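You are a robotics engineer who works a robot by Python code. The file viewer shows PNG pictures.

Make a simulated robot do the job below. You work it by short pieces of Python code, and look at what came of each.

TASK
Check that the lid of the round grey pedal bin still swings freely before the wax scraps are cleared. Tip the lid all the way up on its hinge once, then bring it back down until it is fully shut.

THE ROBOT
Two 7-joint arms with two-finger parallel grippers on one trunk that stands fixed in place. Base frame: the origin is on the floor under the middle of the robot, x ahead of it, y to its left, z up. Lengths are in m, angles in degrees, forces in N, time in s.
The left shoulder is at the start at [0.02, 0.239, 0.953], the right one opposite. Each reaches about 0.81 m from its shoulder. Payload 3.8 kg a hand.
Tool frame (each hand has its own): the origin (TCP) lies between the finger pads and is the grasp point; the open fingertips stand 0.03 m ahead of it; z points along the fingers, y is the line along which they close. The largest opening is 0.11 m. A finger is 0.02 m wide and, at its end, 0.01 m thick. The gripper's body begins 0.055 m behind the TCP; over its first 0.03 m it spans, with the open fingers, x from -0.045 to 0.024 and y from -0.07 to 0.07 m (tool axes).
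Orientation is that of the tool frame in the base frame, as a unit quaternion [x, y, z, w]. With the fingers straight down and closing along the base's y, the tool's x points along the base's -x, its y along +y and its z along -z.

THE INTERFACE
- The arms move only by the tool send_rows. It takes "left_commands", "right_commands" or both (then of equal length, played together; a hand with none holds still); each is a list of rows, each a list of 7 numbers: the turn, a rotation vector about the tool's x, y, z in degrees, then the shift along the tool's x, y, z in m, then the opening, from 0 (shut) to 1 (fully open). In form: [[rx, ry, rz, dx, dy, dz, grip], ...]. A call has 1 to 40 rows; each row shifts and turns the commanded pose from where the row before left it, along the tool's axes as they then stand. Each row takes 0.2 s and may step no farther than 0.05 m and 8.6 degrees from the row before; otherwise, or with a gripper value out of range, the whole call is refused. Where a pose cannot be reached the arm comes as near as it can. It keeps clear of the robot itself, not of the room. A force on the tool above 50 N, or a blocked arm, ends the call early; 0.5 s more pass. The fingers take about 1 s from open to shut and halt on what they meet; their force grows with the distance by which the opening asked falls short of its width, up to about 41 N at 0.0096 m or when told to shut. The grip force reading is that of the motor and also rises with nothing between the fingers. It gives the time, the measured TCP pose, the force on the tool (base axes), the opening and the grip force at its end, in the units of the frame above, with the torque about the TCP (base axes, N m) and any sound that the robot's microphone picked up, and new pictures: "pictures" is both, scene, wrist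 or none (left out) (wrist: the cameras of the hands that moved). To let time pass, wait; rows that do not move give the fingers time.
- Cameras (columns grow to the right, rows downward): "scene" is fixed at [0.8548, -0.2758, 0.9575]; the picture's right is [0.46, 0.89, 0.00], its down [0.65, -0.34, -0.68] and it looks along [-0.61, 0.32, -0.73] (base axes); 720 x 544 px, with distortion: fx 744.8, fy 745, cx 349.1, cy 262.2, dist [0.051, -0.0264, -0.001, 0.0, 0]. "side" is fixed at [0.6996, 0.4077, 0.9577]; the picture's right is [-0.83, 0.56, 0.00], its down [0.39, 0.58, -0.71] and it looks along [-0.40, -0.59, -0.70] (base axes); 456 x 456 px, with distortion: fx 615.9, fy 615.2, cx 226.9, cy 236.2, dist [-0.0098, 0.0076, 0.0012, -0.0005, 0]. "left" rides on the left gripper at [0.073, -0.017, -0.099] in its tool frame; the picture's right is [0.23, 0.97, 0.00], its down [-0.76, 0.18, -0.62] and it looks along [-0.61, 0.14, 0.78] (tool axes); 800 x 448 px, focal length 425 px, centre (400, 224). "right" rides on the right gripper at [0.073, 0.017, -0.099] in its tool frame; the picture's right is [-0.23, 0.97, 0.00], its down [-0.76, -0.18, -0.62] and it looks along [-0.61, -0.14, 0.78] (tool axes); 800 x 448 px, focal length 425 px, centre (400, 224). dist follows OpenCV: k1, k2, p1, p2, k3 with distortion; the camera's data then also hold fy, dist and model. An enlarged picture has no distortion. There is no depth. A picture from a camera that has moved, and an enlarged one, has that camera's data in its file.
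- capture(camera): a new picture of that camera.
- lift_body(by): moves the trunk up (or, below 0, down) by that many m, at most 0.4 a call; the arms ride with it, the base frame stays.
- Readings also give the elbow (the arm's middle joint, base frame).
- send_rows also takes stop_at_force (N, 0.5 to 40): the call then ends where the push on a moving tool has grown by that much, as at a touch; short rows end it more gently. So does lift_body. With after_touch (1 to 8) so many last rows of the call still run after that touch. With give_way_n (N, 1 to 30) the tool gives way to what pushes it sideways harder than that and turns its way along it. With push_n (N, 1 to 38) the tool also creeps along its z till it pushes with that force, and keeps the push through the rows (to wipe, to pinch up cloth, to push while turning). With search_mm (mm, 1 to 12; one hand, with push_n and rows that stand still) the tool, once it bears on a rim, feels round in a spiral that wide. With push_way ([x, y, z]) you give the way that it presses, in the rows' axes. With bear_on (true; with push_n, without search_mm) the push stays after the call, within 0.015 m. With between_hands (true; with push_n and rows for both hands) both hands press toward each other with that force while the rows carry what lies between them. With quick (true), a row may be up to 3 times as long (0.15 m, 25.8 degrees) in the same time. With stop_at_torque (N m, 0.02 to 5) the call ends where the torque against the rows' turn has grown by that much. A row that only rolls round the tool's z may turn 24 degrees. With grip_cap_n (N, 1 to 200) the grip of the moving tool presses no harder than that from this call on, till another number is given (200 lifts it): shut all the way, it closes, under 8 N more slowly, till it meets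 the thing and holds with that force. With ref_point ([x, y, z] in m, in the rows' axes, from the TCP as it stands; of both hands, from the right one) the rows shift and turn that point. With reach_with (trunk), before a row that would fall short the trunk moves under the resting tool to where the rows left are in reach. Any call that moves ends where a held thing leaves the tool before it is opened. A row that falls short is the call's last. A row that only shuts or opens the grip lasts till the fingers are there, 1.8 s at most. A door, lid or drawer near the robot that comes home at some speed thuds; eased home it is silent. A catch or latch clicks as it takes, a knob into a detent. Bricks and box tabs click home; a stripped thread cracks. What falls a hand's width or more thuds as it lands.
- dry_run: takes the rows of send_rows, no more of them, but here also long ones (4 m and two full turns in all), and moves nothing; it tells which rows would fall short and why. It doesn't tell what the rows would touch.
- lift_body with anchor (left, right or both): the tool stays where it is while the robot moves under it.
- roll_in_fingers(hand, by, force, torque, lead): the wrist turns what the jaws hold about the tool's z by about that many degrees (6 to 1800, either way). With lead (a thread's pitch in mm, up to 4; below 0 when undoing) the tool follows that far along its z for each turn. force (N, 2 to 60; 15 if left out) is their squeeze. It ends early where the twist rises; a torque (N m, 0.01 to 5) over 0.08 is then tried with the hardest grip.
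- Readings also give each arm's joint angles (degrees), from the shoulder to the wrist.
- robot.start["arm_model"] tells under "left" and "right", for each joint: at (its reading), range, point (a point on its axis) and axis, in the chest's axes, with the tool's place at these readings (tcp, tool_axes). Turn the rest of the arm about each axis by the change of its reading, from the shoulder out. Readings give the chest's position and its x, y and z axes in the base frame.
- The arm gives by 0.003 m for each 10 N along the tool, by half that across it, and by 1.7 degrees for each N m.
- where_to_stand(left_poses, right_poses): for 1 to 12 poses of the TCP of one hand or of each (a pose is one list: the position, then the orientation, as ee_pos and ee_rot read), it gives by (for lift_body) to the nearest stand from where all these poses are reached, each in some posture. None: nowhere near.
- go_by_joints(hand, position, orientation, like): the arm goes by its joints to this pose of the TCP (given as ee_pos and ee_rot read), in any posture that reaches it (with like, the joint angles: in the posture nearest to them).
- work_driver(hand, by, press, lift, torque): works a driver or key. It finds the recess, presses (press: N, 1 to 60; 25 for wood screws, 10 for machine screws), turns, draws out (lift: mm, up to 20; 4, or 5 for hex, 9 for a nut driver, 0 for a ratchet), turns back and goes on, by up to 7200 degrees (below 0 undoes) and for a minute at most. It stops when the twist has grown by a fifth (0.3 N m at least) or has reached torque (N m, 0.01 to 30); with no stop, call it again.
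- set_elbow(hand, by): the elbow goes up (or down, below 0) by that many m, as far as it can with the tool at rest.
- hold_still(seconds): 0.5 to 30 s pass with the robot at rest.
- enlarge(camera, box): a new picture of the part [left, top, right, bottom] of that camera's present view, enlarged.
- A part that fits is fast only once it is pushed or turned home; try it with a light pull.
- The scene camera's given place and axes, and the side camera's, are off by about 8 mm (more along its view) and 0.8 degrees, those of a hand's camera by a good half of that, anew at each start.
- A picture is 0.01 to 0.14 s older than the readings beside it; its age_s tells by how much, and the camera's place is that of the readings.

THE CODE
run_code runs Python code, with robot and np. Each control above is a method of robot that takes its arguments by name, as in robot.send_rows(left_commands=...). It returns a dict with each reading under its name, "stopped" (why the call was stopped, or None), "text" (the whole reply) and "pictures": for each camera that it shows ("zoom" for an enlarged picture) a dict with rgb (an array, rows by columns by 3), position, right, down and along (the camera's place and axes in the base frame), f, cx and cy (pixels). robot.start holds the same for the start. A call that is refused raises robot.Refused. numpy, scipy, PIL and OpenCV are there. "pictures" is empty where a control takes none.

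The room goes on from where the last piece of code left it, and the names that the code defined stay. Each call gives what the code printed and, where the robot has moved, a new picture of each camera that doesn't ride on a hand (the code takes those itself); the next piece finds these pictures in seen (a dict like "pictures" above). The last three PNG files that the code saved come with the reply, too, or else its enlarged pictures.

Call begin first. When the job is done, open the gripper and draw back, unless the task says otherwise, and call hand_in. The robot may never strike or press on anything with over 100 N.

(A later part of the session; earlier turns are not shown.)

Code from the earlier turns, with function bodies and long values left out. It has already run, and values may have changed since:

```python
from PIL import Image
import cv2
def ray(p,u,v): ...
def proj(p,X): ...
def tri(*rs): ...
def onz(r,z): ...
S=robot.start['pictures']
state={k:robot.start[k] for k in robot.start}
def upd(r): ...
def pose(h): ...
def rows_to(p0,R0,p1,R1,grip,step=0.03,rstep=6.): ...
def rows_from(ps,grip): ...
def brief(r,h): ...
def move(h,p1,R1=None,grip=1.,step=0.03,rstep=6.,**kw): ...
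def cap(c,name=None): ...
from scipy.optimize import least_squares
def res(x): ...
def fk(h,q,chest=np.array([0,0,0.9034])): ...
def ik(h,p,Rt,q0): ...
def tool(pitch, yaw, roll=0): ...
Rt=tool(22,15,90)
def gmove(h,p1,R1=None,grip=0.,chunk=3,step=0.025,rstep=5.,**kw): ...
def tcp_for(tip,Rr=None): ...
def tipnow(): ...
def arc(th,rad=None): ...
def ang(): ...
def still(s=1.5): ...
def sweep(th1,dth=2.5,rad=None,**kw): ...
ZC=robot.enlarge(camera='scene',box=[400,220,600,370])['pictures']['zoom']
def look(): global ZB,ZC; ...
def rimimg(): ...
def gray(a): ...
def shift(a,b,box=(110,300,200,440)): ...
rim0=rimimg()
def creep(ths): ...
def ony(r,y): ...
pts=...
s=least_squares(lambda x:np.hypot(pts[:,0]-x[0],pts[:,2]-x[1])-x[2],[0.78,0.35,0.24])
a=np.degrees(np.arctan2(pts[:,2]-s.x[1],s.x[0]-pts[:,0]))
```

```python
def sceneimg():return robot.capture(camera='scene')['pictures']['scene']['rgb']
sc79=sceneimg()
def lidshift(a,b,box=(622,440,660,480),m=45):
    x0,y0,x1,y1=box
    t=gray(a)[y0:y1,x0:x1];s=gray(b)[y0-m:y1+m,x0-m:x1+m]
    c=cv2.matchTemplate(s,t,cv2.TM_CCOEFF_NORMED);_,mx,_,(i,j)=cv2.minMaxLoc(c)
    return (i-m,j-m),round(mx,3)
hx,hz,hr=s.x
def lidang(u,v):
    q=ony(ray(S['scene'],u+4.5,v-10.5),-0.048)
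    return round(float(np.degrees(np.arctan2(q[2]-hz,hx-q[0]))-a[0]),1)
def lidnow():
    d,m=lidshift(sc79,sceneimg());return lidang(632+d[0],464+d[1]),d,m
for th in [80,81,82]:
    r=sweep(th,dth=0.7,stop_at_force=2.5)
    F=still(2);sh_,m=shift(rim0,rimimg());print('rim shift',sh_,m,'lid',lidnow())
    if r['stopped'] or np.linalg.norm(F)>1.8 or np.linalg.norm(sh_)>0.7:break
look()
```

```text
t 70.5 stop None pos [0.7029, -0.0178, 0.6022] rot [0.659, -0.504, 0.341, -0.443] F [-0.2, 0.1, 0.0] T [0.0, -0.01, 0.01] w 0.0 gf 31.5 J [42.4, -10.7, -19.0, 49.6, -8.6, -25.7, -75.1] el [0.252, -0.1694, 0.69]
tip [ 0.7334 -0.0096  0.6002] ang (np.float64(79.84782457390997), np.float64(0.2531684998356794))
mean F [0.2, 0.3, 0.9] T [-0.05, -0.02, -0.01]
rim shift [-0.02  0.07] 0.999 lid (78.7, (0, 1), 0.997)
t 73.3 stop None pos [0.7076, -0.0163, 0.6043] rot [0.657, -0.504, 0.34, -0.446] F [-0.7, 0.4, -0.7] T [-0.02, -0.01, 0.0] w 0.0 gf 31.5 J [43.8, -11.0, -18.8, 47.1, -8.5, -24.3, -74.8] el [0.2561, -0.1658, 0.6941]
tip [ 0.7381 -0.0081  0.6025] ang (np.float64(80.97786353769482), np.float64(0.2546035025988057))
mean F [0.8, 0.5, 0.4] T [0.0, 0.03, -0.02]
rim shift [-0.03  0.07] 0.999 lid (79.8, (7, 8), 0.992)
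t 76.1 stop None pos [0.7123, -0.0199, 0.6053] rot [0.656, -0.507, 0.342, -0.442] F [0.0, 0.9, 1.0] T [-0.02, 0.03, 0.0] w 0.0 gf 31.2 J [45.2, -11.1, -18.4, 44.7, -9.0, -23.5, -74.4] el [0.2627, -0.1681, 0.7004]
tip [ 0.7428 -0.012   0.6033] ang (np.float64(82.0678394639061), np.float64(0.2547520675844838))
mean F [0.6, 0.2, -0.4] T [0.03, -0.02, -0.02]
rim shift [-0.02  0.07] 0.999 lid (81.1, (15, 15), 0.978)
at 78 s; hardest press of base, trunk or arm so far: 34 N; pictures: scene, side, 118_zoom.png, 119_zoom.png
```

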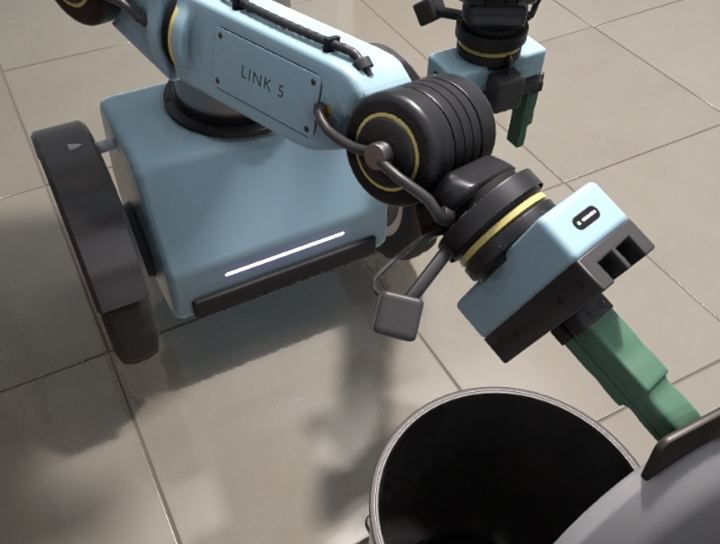

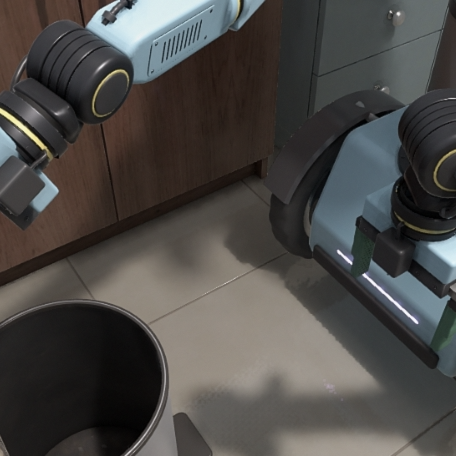

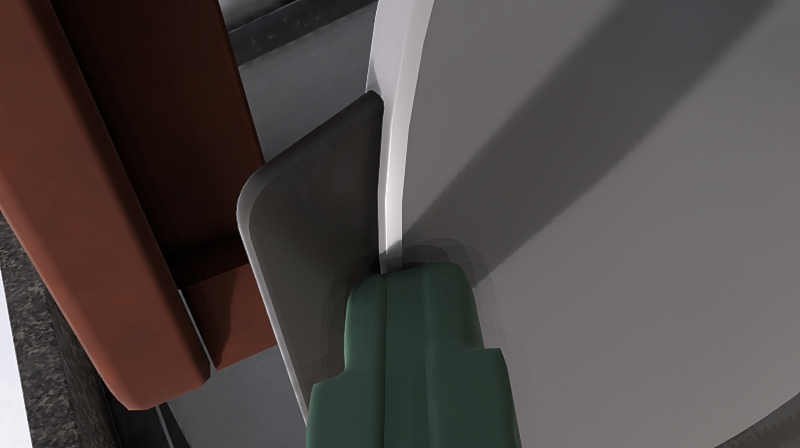

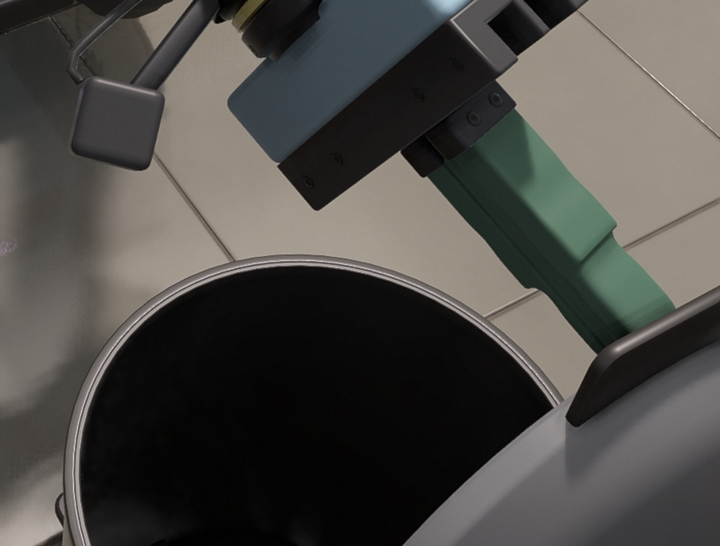

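```python
q=np.array(state['right_joint angles'])
for x in [0.76,0.77,0.78,0.785,0.79,0.795,0.80]:
    for pit,yaw in [(21,15),(26,15),(30,15)]:
        Rr=tool(pit,yaw,90)
        p=np.array([x,-0.032,0.622])-Rr.apply([0,-0.0125,0.03])
        qq,e,er=ik('right',p,Rr,q)
        print(x,pit,np.round(qq),round(e,1),round(er,1))
p0,R0=pose('right')
for x in [0.78,0.785,0.79,0.795]:
    Rr=tool(21,15,90)
    p=np.array([x,-0.032,0.622])-Rr.apply([0,-0.0125,0.03])
    print(x,robot.dry_run(right_commands=rows_to(p0,R0,p,Rr,0.))['text'])
```

```text
0.76 21 [ 48.  -8. -20.  43.  -2. -23. -77.] 0.0 0.0
0.76 26 [ 50.  -9. -19.  43.   1. -29. -81.] 0.0 0.0
0.76 30 [ 52.  -9. -18.  42.   2. -34. -82.] 0.0 0.0
0.77 21 [ 52.  -9. -20.  37.  -1. -20. -78.] 0.0 0.0
0.77 26 [ 53.  -9. -19.  37.   2. -26. -81.] 0.0 0.0
0.77 30 [ 55. -10. -18.  35.   3. -31. -83.] 0.0 0.0
0.78 21 [ 56. -10. -20.  28.  -1. -15. -78.] 0.0 0.0
0.78 26 [ 58. -11. -18.  27.   3. -22. -82.] 0.0 0.0
0.78 30 [ 61. -12. -16.  25.   4. -26. -85.] 0.0 0.0
0.785 21 [ 60. -11. -20.  20.   0. -11. -78.] 0.0 0.0
0.785 26 [ 62. -12. -17.  19.   4. -18. -84.] 0.0 0.0
0.785 30 [ 67. -13. -12.  11.   4. -19. -87.] 0.2 0.0
0.79 21 [ 64. -13. -18.  11.   1.  -7. -79.] 2.5 0.0
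0.79 26 [ 66. -13. -11.  11.   2. -13. -88.] 2.8 0.1
0.79 30 [ 67. -14.  -8.  11.   1. -18. -89.] 4.6 0.4
0.795 21 [ 64. -12. -18.  11.   2.  -7. -80.] 7.0 0.1
0.795 26 [ 66. -13. -11.  11.   3. -13. -88.] 7.3 0.4
0.795 30 [ 67. -14.  -8.  11.   2. -18. -89.] 8.9 0.7
0.8 21 [ 64. -12. -18.  11.   3.  -7. -82.] 11.6 0.1
0.8 26 [ 66. -13.  -9.  11.   2. -13. -90.] 11.8 0.6
0.8 30 [ 67. -14.  -4.  11.  -1. -18. -91.] 13.3 1.0
0.78 every row is in reach
0.785 every row is in reach
0.79 every row is in reach
0.795 right hand would fall short: row 2 (row 2: the arm is stretched; short by 0.011 m and 0.0 degrees; no clear posture reaches the last pose from here; with reach_with the robot looks for a place from which the rows are in reach)
at 78 s; hardest press of base, trunk or arm so far: 34 N; pictures: scene, side
```

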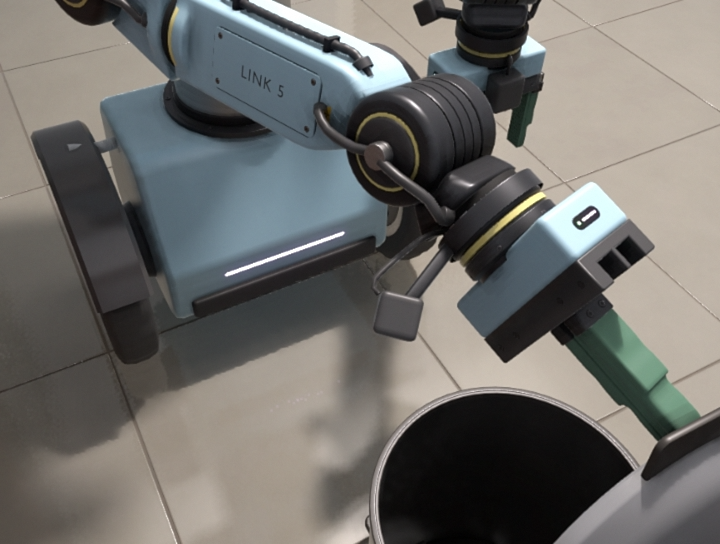

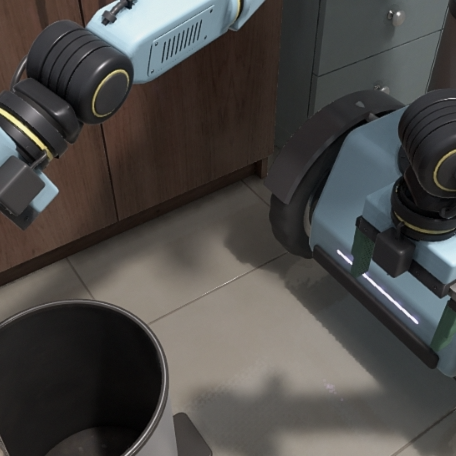

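```python
def lidnow():
    global sc_ref,uv_ref
    im=sceneimg();u,v=uv_ref
    x0,y0,x1,y1=u-10,v-24,u+20,v+14;m=22
    t=gray(sc_ref)[y0:y1,x0:x1];s_=gray(im)[y0-m:min(544,y1+m),x0-m:min(720,x1+m)]
    c=cv2.matchTemplate(s_,t,cv2.TM_CCOEFF_NORMED);_,mx,_,(i,j)=cv2.minMaxLoc(c)
    uv_ref=(u+i-m,v+j-m);sc_ref=im
    return lidang(*uv_ref),uv_ref,round(mx,3)
sc_ref=sceneimg();uv_ref=(647,479)
for th in [83,84,85]:
    r=sweep(th,dth=0.7,stop_at_force=2.5)
    F=still(2);sh_,m=shift(rim0,rimimg());print('rim shift',sh_,m,'lid',lidnow())
    if r['stopped'] or np.linalg.norm(F)>1.8 or np.linalg.norm(sh_)>0.7:break
look()
```

```text
t 78.9 stop None pos [0.7164, -0.0179, 0.606] rot [0.658, -0.503, 0.34, -0.445] F [-0.4, -0.1, -0.2] T [0.04, 0.03, -0.01] w 0.0 gf 31.1 J [46.5, -11.1, -18.9, 42.3, -7.8, -22.3, -74.8] el [0.2673, -0.1653, 0.708]
tip [ 0.7469 -0.0096  0.6041] ang (np.float64(82.98583036997317), np.float64(0.25501392714411913))
mean F [-0.9, -0.6, 0.1] T [-0.01, 0.01, 0.02]
rim shift [-0.03  0.08] 0.999 lid (81.9, (652, 485), 0.997)
t 81.7 stop None pos [0.7219, -0.0189, 0.6053] rot [0.658, -0.503, 0.34, -0.445] F [-0.8, 0.0, -0.6] T [0.01, 0.02, 0.0] w 0.0 gf 31.8 J [48.3, -11.4, -18.7, 39.2, -7.7, -20.9, -74.6] el [0.2712, -0.1652, 0.7163]
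tip [ 0.7524 -0.0106  0.6034] ang (np.float64(84.19942255707093), np.float64(0.2537044436929601))
mean F [0.4, 1.0, 0.4] T [-0.01, 0.01, 0.02]
rim shift [-0.03  0.08] 0.999 lid (83.2, (660, 494), 0.995)
t 84.6 stop None pos [0.7254, -0.0176, 0.6048] rot [0.656, -0.507, 0.34, -0.443] F [-0.2, 0.2, 0.0] T [-0.02, -0.01, -0.01] w 0.0 gf 31.7 J [49.6, -12.3, -17.5, 36.4, -10.0, -19.7, -73.2] el [0.2794, -0.1625, 0.7205]
tip [ 0.7559 -0.0096  0.6028] ang (np.float64(84.9887626089629), np.float64(0.25275828902532343))
mean F [-0.6, -0.3, 0.7] T [-0.01, -0.02, 0.01]
rim shift [-0.03  0.07] 0.999 lid (84.1, (666, 500), 0.997)
at 87 s; hardest press of base, trunk or arm so far: 34 N; pictures: scene, side, 139_zoom.png, 140_zoom.png
```

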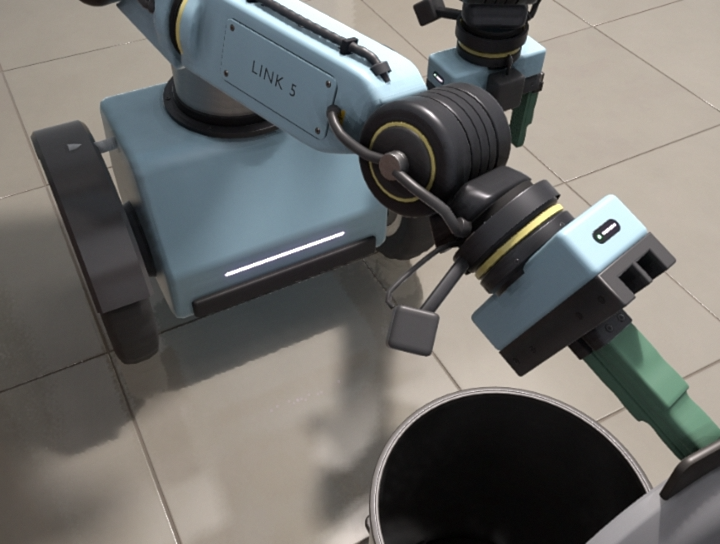

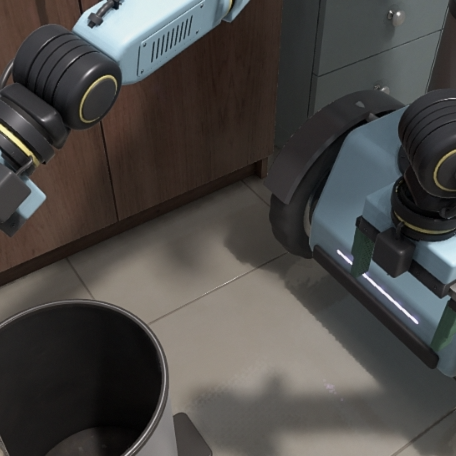

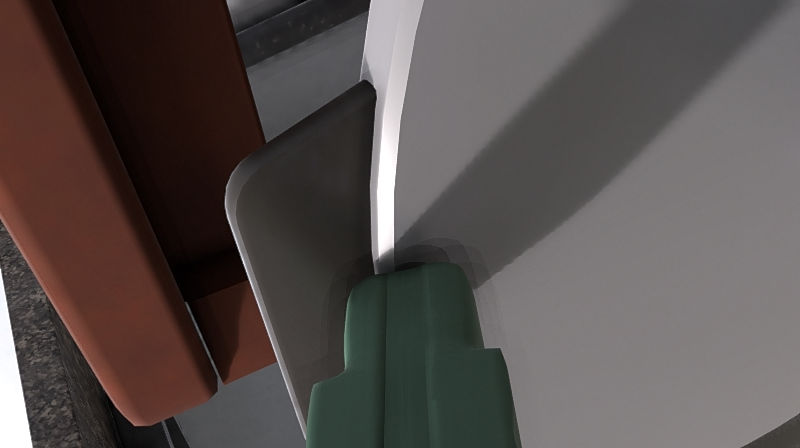

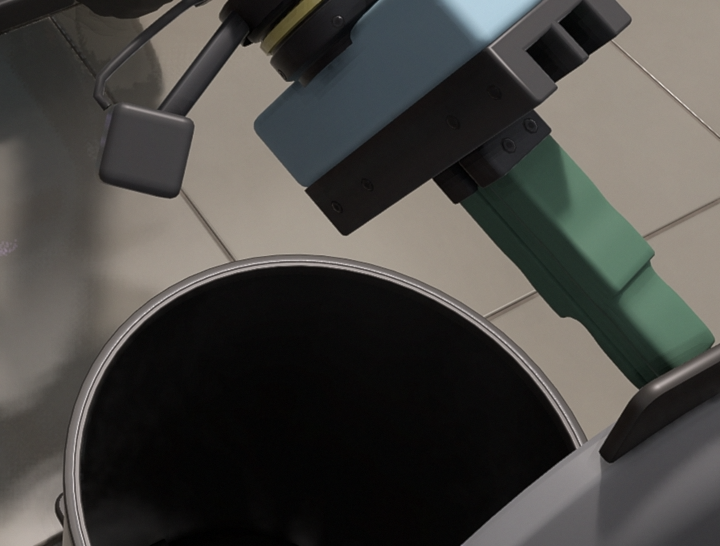

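```python
p0,R0=pose('right')
gmove('right',p0-R0.apply([0,0,0.025]),Rt,step=0.01)
W=0.07
Rc=tool(25,15,90)
def UP(w):return np.array([0,-w/2,0.03])
def upnow():
    p,Rr=pose('right');w=state['right_width'];return p+Rr.apply(UP(w)),p+Rr.apply([0,w/2,0.03])
gmove('right',np.array([0.742,-0.030,0.636])-Rc.apply(UP(W)),Rc,grip=W/0.11,step=0.008,chunk=10)
r=upd(robot.send_rows(right_commands=[[0,0,0,0,0,0,W/0.11]]*2));brief(r,'right')
print(upnow(),lidnow())
C1=cap('right','c1')
ZB=robot.enlarge(camera='right',box=[150,0,550,224])['pictures']['zoom'];Image.fromarray(ZB['rgb']).save('zb.png')
ZC=robot.enlarge(camera='scene',box=[540,380,720,544])['pictures']['zoom'];Image.fromarray(ZC['rgb']).save('zc.png')
```

```text
t 87.7 stop None pos [0.7034, -0.0239, 0.6129] rot [0.657, -0.507, 0.34, -0.443] F [0.3, -0.2, -0.8] T [-0.01, 0.01, 0.0] w 0.0 gf 31.5 J [42.4, -9.7, -19.6, 52.0, -7.4, -27.8, -75.3] el [0.255, -0.1741, 0.6895]
t 88.7 stop None pos [0.6995, -0.0407, 0.6183] rot [0.671, -0.512, 0.328, -0.424] F [-0.5, 0.0, 0.4] T [-0.01, 0.01, -0.02] w 0.0701 gf 0.0 J [42.3, -6.7, -21.3, 56.4, -1.4, -34.0, -78.5] el [0.2541, -0.1888, 0.6856]
t 89.2 stop None pos [0.6996, -0.0409, 0.6181] rot [0.671, -0.512, 0.328, -0.424] F [-0.1, 0.7, -0.6] T [0.03, -0.01, 0.03] w 0.0701 gf 0.1 J [42.3, -6.7, -21.2, 56.4, -1.4, -34.0, -78.5] el [0.2541, -0.1888, 0.6856]
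(array([ 0.74017495, -0.02984063,  0.63707013]), array([ 0.71149955, -0.03796764,  0.57362186])) (84.0, (665, 500), 0.914)
at 89 s; hardest press of base, trunk or arm so far: 34 N; pictures: scene, side, c1.png, zb.png, zc.png
```

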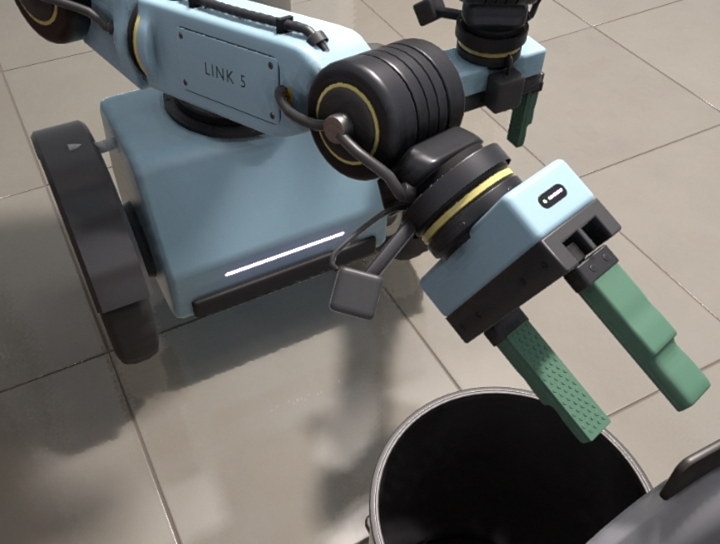

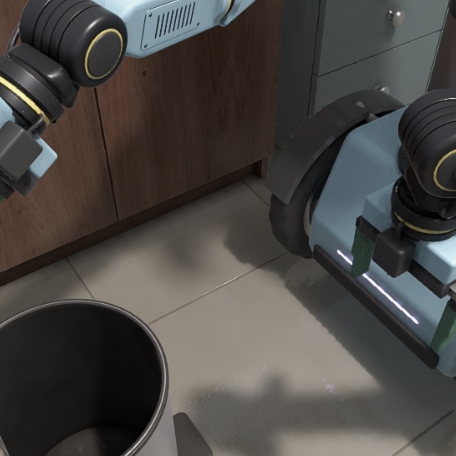

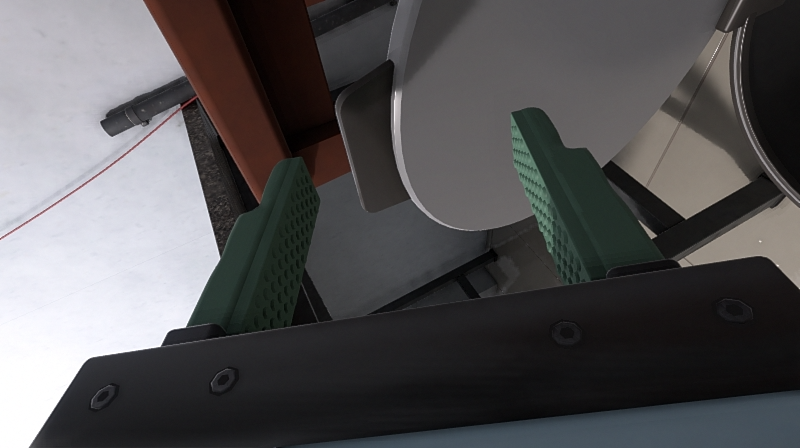

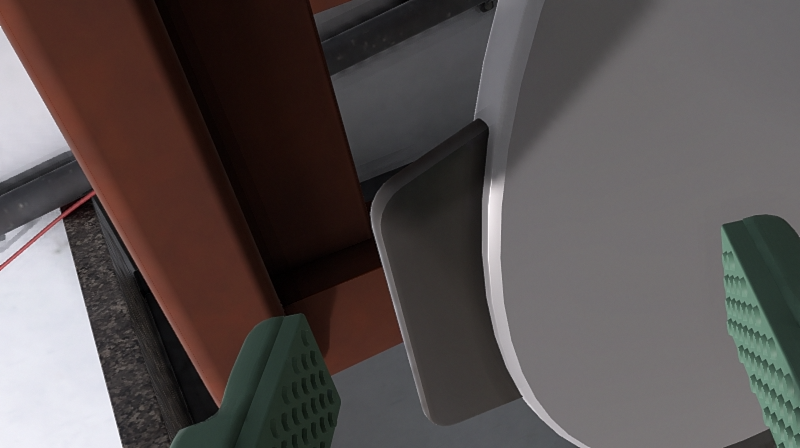

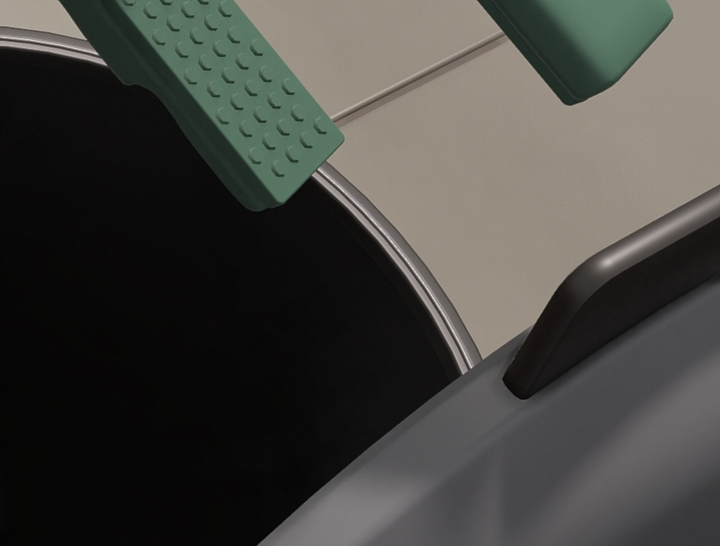

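```python
p0,R0=pose('right')
a1=p0+R0.apply([0.0095,-0.035,0.03]);a2=p0+R0.apply([-0.0095,-0.035,0.03]);b1=p0+R0.apply([0.0095,0.035,0.03]);b2=p0+R0.apply([-0.0095,0.035,0.03])
eb=proj(ZB,[a1,a2,b1])-[[302,314],[341,401],[722,224]];ec=proj(ZC,[a1,b1,b2])-[[568,104],[280,207],[343,141]]
print(eb,ec)
ob=eb[:2].mean(0);oc2=ec[0]
print('front corner',tri(ray(ZB,*(np.array([378,208])+ob)),ray(ZC,*(np.array([569,270])+oc2))))
print('back corner',tri(ray(ZB,*(np.array([365,205])+ob)),ray(ZC,*(np.array([581,296])+oc2))))
print('root front',tri(ray(ZB,*(np.array([488,125])+ob)),ray(ZC,*(np.array([503,380])+oc2))))
print('hinge',ony(ray(C1,722+ob[0]/2,15+ob[1]/2),-0.03))
```

```text
[[ -9.15436916   1.54227428]
 [ -9.59868067   2.54546796]
 [-17.15827437   3.72314538]] [[-45.31573583 -50.88992545]
 [-20.41326688 -58.26228379]
 [-20.78315777 -55.1166725 ]]
front corner (array([ 0.75720155, -0.04349562,  0.61570259]), [0.0008055866678222034, 0.0008055866678221538])
back corner (array([ 0.7607965 , -0.04396306,  0.61641352]), [0.0022032241598596587, 0.0022032241598595515])
root front (array([ 0.75995151, -0.04962055,  0.59077915]), [0.0009857144054445635, 0.0009857144054445596])
hinge [ 0.7325594  -0.03        0.44507032]
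at 89 s; hardest press of base, trunk or arm so far: 34 N; pictures: none, as the robot has not moved
```

```python
def look2():
    global ZB,ZC
    ZB=robot.enlarge(camera='right',box=[200,50,550,246])['pictures']['zoom']
    ZC=robot.enlarge(camera='scene',box=[540,380,720,544])['pictures']['zoom']
W=0.045
gmove('right',np.array([0.770,-0.030,0.628])-Rc.apply(UP(W)),Rc,grip=W/0.11,step=0.004,chunk=20,stop_at_force=2.5)
print(upnow())
look2()
```

```text
t 91.4 stop None pos [0.7379, -0.0396, 0.6209] rot [0.669, -0.513, 0.327, -0.427] F [0.0, 0.4, 0.0] T [0.01, 0.0, 0.02] w 0.045 gf 0.2 J [52.3, -8.7, -21.0, 37.8, 1.4, -25.0, -78.9] el [0.2894, -0.1785, 0.7355]
(array([ 0.77332983, -0.03007285,  0.62865956]), array([ 0.75500849, -0.03497754,  0.58785181]))
at 91 s; hardest press of base, trunk or arm so far: 34 N; pictures: scene, side, 151_zoom.png, 152_zoom.png
```

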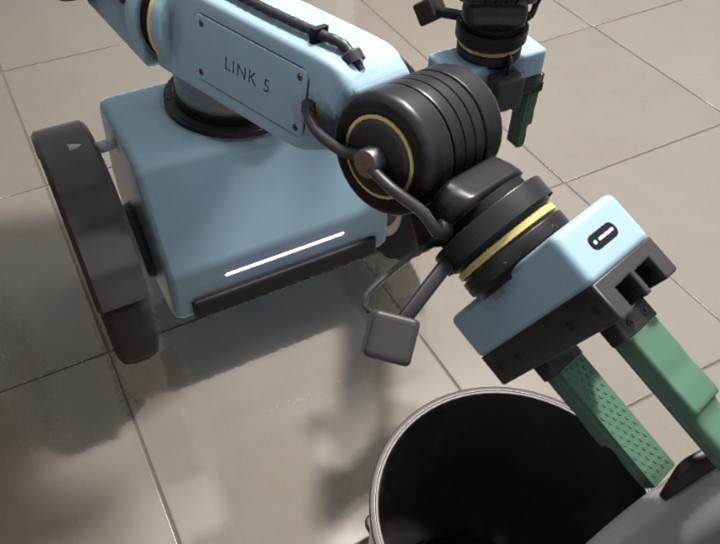

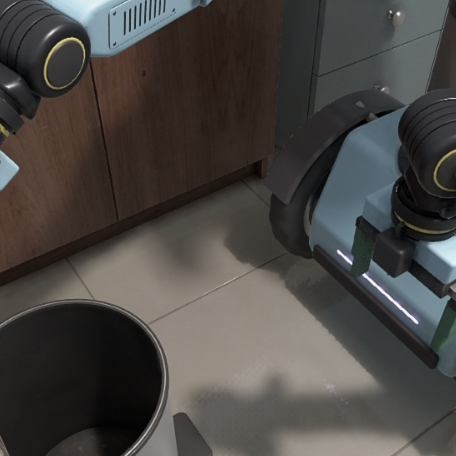

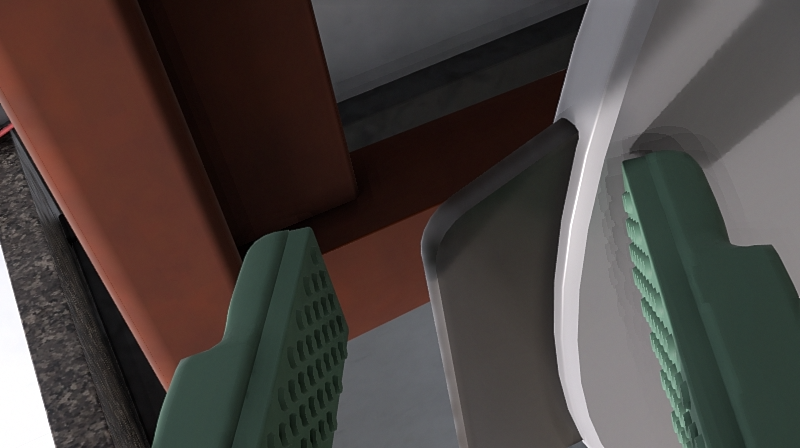

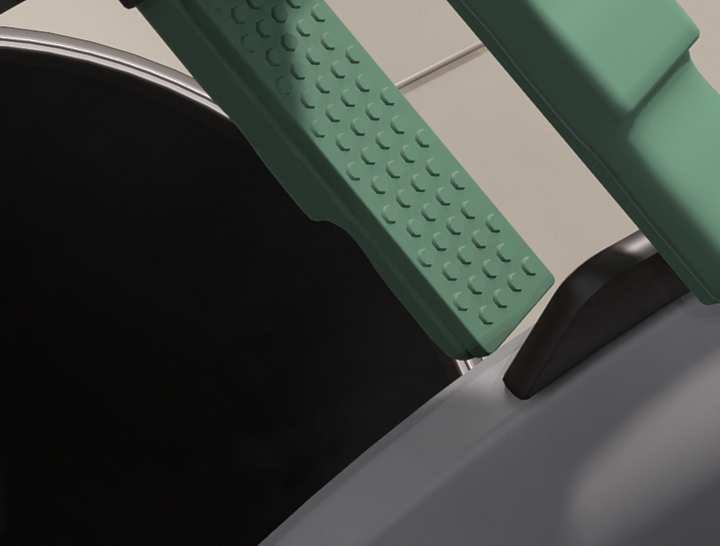

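```python
gmove('right',np.array([0.772,-0.030,0.616])-Rc.apply(UP(W)),Rc,grip=W/0.11,step=0.003,chunk=20,stop_at_force=2.0)
print(upnow());still(1.5)
look2()
```

```text
t 93.3 stop stopped in row 5 (right hand): the force on the tool changed by as much as was asked; the commanded pose now lies on the row's line, as far along as the tool got pos [0.7333, -0.0395, 0.6083] rot [0.668, -0.512, 0.329, -0.427] F [-0.8, 0.4, 0.9] T [0.01, -0.03, -0.02] w 0.045 gf 0.5 J [51.8, -8.9, -21.1, 36.2, 0.7, -23.0, -78.4] el [0.2851, -0.1778, 0.7296]
Traceback (most recent call last):
  File "code29", line 2, in <module>
    gmove('right',np.array([0.772,-0.030,0.616])-Rc.apply(UP(W)),Rc,grip=W/0.11,step=0.003,chunk=20,stop_at_force=2.0)
    ~~~~~^^^^^^^^^^^^^^^^^^^^^^^^^^^^^^^^^^^^^^^^^^^^^^^^^^^^^^^^^^^^^^^^^^^^^^^^^^^^^^^^^^^^^^^^^^^^^^^^^^^^^^^^^^^^^
  File "code12", line 9, in gmove
    brief(r,h);raise RuntimeError('halt')
               ^^^^^^^^^^^^^^^^^^^^^^^^^^
RuntimeError: halt
at 93 s; hardest press of base, trunk or arm so far: 34 N; pictures: scene, side
```

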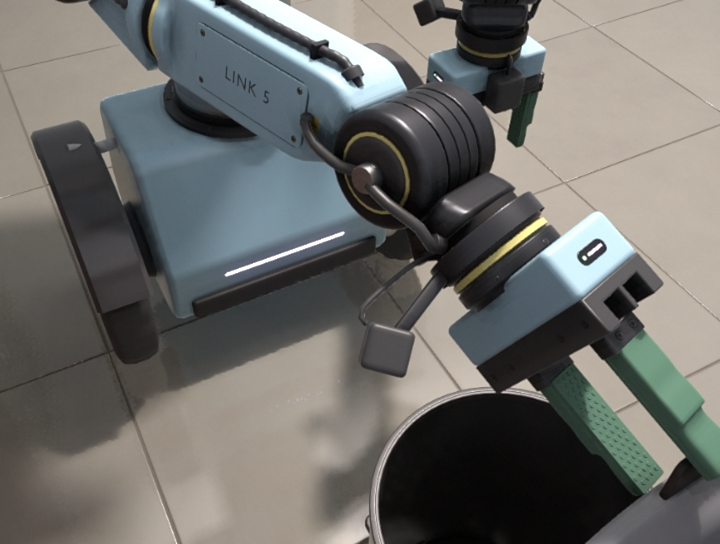

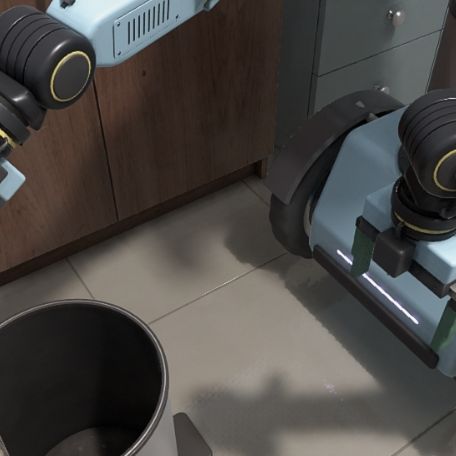

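```python
print(upnow());still(2)
look2()
```

```text
(array([ 0.76871035, -0.03000782,  0.61619022]), array([ 0.7505531 , -0.03496272,  0.57531525]))
mean F [-0.1, -0.7, 0.1] T [-0.03, 0.03, -0.02]
at 95 s; hardest press of base, trunk or arm so far: 34 N; pictures: scene, side, 157_zoom.png, 158_zoom.png
```

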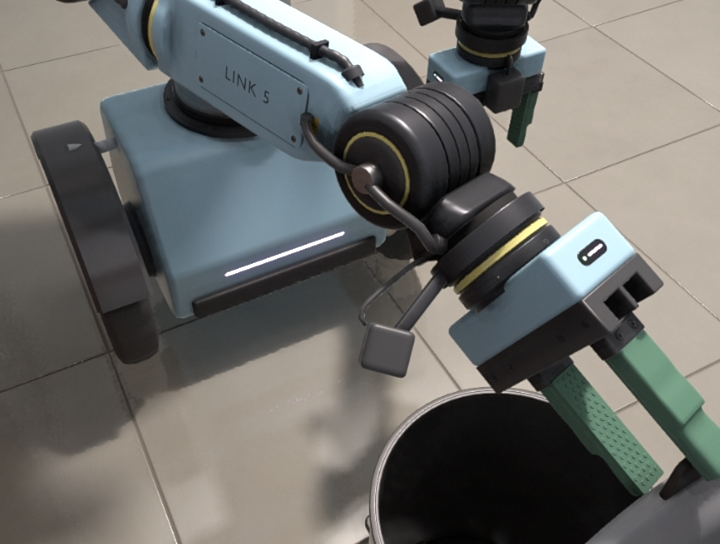

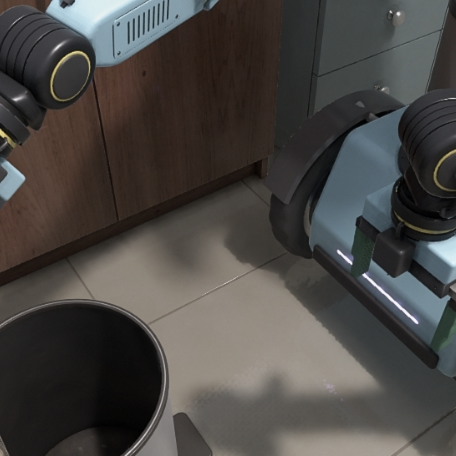

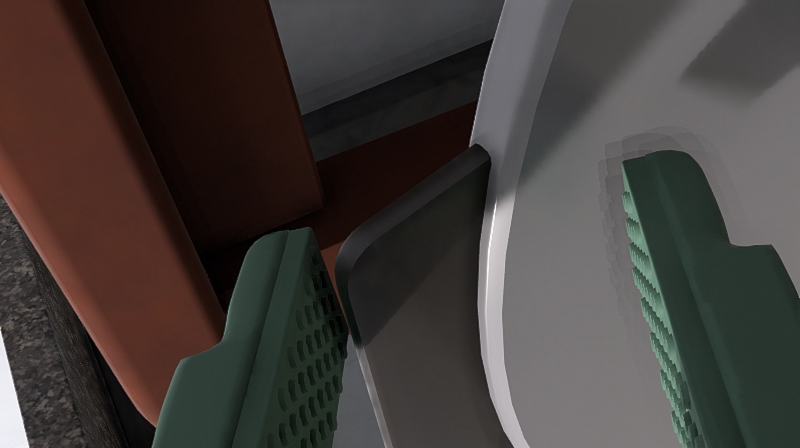

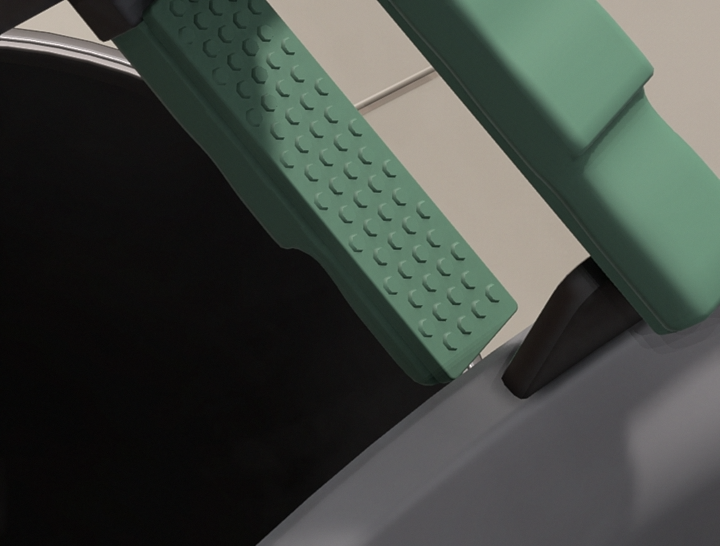

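```python
def goup(x,z,w,Rr,y=-0.030,step=0.002,f=2.5):
    p0,R0=pose('right')
    rows=rows_to(p0,R0,np.array([x,y,z])-Rr.apply(UP(w)),Rr,w/0.11,step,1.5)
    r=upd(robot.send_rows(right_commands=rows,stop_at_force=f));brief(r,'right');print('up/lo',np.round(upnow(),4).tolist())
    if 'short' in r['text']:print([l for l in r['text'].split('\n') if 'short' in l])
    return r
def lidz():
    # root corner of the tab, from the enlarged scene view
    z=robot.enlarge(camera='scene',box=[600,440,720,544])['pictures']['zoom']
    return z
# lift 3 mm, narrow the fingers (the upper one comes down 6 mm, so the hand goes up by as much)
p0,R0=pose('right')
gmove('right',p0+R0.apply([0,-0.009,0]),Rc,grip=0.045/0.11,step=0.005)
W=0.033
r=upd(robot.send_rows(right_commands=[[0,0,0,0,0,0,W/0.11]]*2));print(upnow())
r=goup(0.775,0.616,W,Rc)
still(2);print(shift(rim0,rimimg()))
look2()
```

```text
t 96.0 stop None pos [0.7382, -0.0391, 0.6162] rot [0.669, -0.513, 0.328, -0.427] F [0.5, 0.4, 0.2] T [0.0, 0.02, 0.01] w 0.045 gf 0.1 J [53.0, -9.0, -21.2, 35.6, 1.3, -23.6, -78.6] el [0.2865, -0.1761, 0.7344]
(array([ 0.77063202, -0.03104162,  0.61984429]), array([ 0.75715213, -0.03467956,  0.58972291]))
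t 98.0 stop stopped in row 3 (right hand): the force on the tool changed by as much as was asked; the commanded pose now lies on the row's line, as far along as the tool got pos [0.741, -0.0375, 0.6154] rot [0.669, -0.512, 0.329, -0.427] F [0.6, 0.2, 1.6] T [0.01, -0.02, -0.01] w 0.0335 gf 0.9 J [54.3, -9.5, -21.1, 32.6, 1.2, -21.9, -78.4] el [0.2937, -0.1754, 0.7425]
up/lo [[0.7741, -0.0286, 0.618], [0.7605, -0.0323, 0.5876]]
mean F [-0.6, 0.6, 2.7] T [0.06, -0.07, 0.02]
(array([-0.05,  0.08], dtype=float32), 0.999)
at 100 s; hardest press of base, trunk or arm so far: 34 N; pictures: scene, side, 165_zoom.png, 166_zoom.png
```

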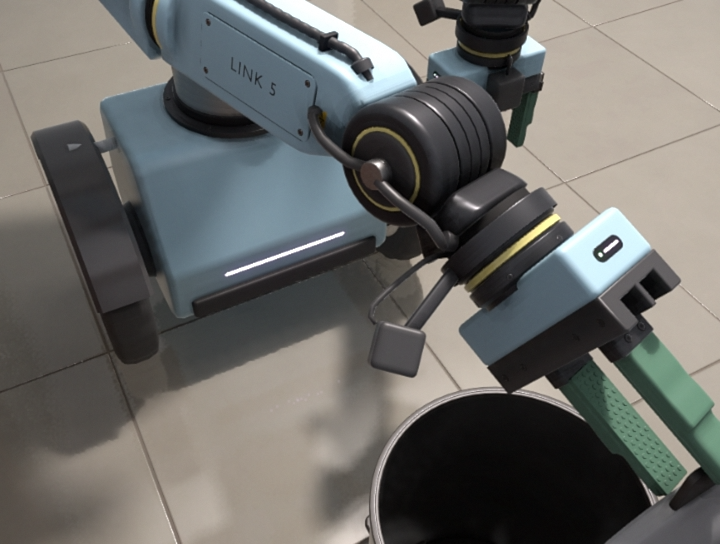

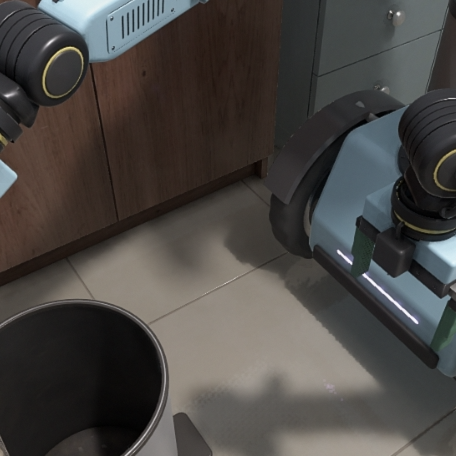

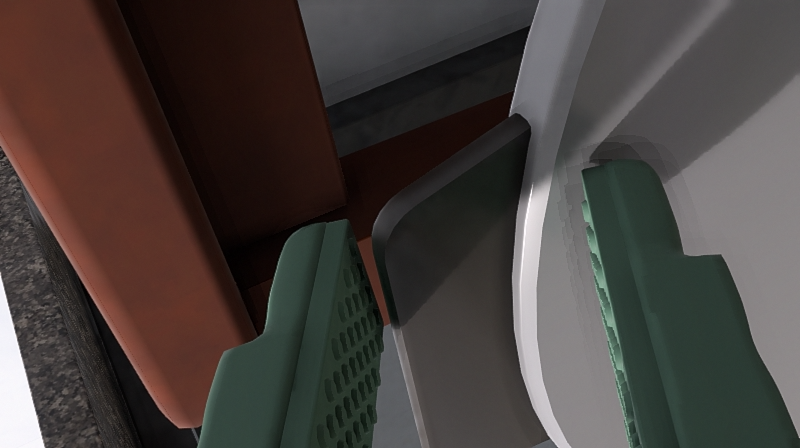

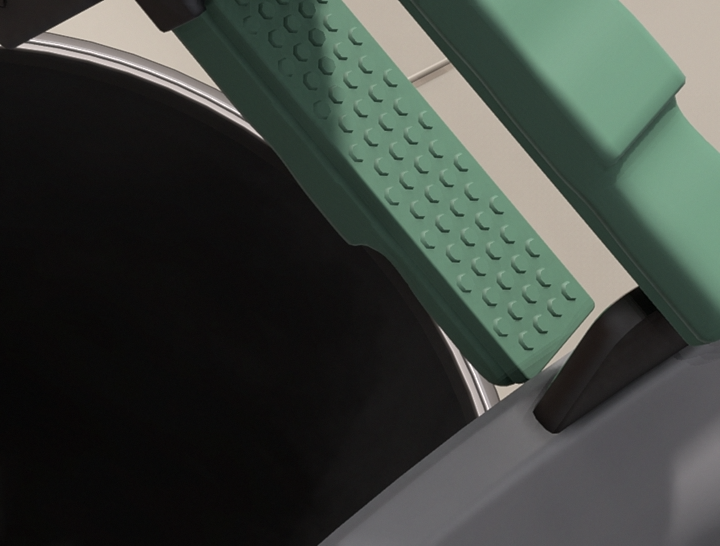

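```python
uv_ref=(679,488)
def rel(d,w,f=3.0,n=None):
    p0,R0=pose('right');d=np.array(d,float)
    n=n or int(max(1,np.ceil(np.linalg.norm(d)/0.002)))
    rows=[[0,0,0]+list(map(float,R0.inv().apply(d/n)))+[w/0.11]]*n
    r=upd(robot.send_rows(right_commands=rows,stop_at_force=f));brief(r,'right');print('up/lo',np.round(upnow(),4).tolist())
    if 'short' in r['text']:print([l for l in r['text'].split('\n') if 'short' in l])
    return r
def rootnow(guess):
    # darkest lower end of the tab in the enlarged scene view, by template from the last view
    global zref,zuv
    z=robot.enlarge(camera='scene',box=[540,380,720,544])['pictures']['zoom']['rgb']
    u,v=zuv;t=gray(zref)[v-35:v+20,u-30:u+30];m=60
    ya=max(0,v-35-m);xa=max(0,u-30-m)
    s_=gray(z)[ya:v+20+m,xa:u+30+m]
    c=cv2.matchTemplate(s_,t,cv2.TM_CCOEFF_NORMED);_,mx,_,(i,j)=cv2.minMaxLoc(c)
    zuv=(xa+i+30,ya+j+35);zref=z
    return zuv,round(mx,3),lidang(666+(zuv[0]-526)/4,500+(zuv[1]-397)/4)
zref=ZC['rgb'];zuv=(557,431)
for d in ([0.004,0,0.0015],[0.004,0,0.0003]):
    r=rel(d,W);F=still(2);sh_,m=shift(rim0,rimimg());print('rim',sh_,'lid',rootnow(0))
    if r['stopped'] or np.linalg.norm(F)>3 or np.linalg.norm(sh_)>0.7:break
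look2()
```

```text
t 101.0 stop None pos [0.7431, -0.0374, 0.6163] rot [0.669, -0.513, 0.327, -0.427] F [0.1, 0.5, 0.8] T [0.03, 0.04, 0.02] w 0.0335 gf 1.2 J [55.7, -9.8, -21.2, 30.0, 1.9, -20.7, -78.7] el [0.2952, -0.1724, 0.746]
up/lo [[0.7762, -0.0285, 0.6188], [0.7625, -0.0322, 0.5885]]
mean F [-0.3, 0.3, 0.0] T [0.01, -0.01, 0.03]
rim [-0.05  0.08] lid ((573, 449), 0.999, 85.9)
t 104.0 stop None pos [0.7477, -0.038, 0.6169] rot [0.669, -0.513, 0.328, -0.426] F [-0.4, -1.4, 0.9] T [0.01, 0.0, -0.06] w 0.0328 gf 0.5 J [58.3, -10.6, -21.0, 24.8, 2.2, -18.3, -78.7] el [0.3032, -0.1687, 0.7617]
up/lo [[0.7807, -0.0292, 0.6191], [0.7673, -0.0328, 0.5894]]
mean F [-0.9, 0.5, 0.6] T [0.0, 0.01, -0.05]
rim [-0.05  0.09] lid ((595, 473), 0.997, 86.7)
at 106 s; hardest press of base, trunk or arm so far: 34 N; pictures: scene, side, 175_zoom.png, 176_zoom.png, 177_zoom.png
```

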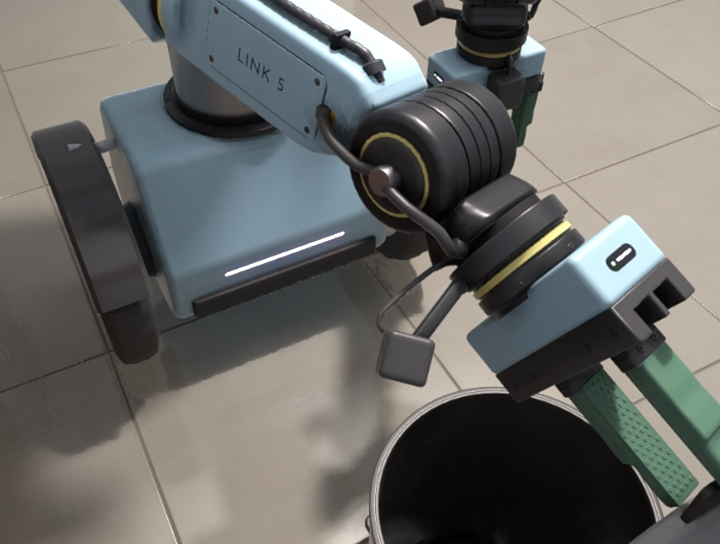

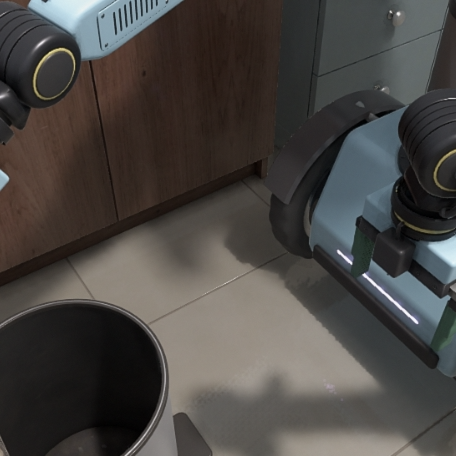

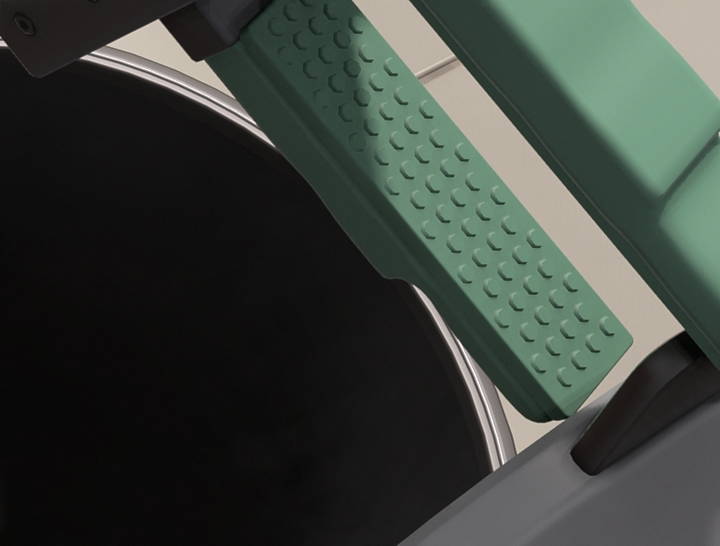

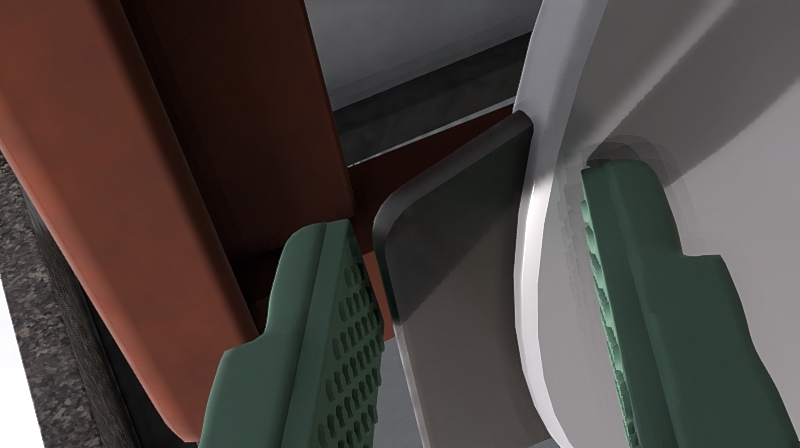

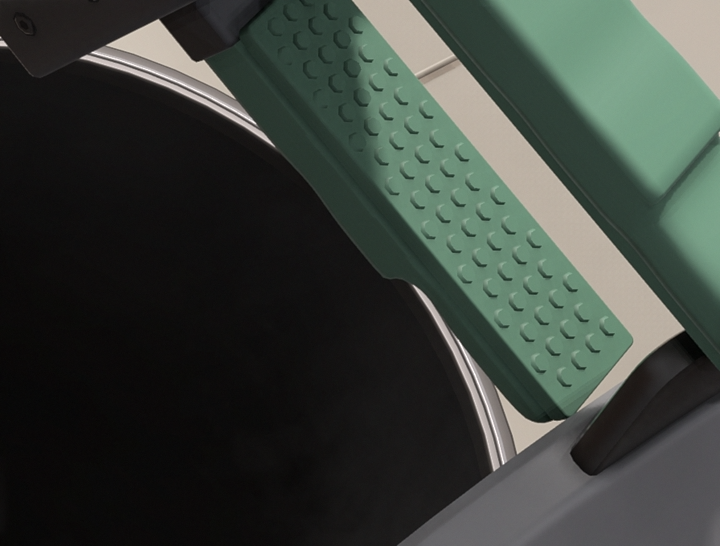

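```python
for d in ([0.003,0,0.0002],[0.003,0,0.0002]):
    r=rel(d,W);F=still(2);sh_,m=shift(rim0,rimimg());print('rim',sh_,'lid',rootnow(0))
    if r['stopped'] or np.linalg.norm(F)>3 or np.linalg.norm(sh_)>0.7:break
look2()
```

```text
t 106.8 stop None pos [0.7507, -0.038, 0.6172] rot [0.67, -0.512, 0.328, -0.426] F [-0.2, 0.8, -0.1] T [0.01, -0.02, 0.01] w 0.0329 gf 0.0 J [60.9, -11.3, -21.1, 19.6, 3.8, -15.7, -79.7] el [0.3069, -0.1645, 0.7768]
up/lo [[0.7837, -0.0291, 0.6195], [0.7703, -0.0328, 0.5896]]
mean F [-0.1, 0.2, 0.0] T [0.0, 0.0, 0.02]
rim [-0.05  0.08] lid ((615, 496), 0.998, 87.5)
t 109.8 stop None pos [0.7535, -0.0391, 0.6184] rot [0.67, -0.513, 0.327, -0.426] F [-0.1, 0.7, -0.3] T [-0.01, 0.01, 0.01] w 0.0329 gf 0.1 J [63.4, -11.8, -22.9, 14.8, 5.8, -13.4, -79.3] el [0.3117, -0.1602, 0.7866]
up/lo [[0.7865, -0.0302, 0.6206], [0.773, -0.0339, 0.5908]]
mean F [0.1, 0.0, -0.8] T [0.02, 0.03, 0.0]
rim [-0.06  0.08] lid ((626, 509), 0.998, 87.9)
at 112 s; hardest press of base, trunk or arm so far: 34 N; pictures: scene, side, 186_zoom.png, 187_zoom.png, 188_zoom.png
```

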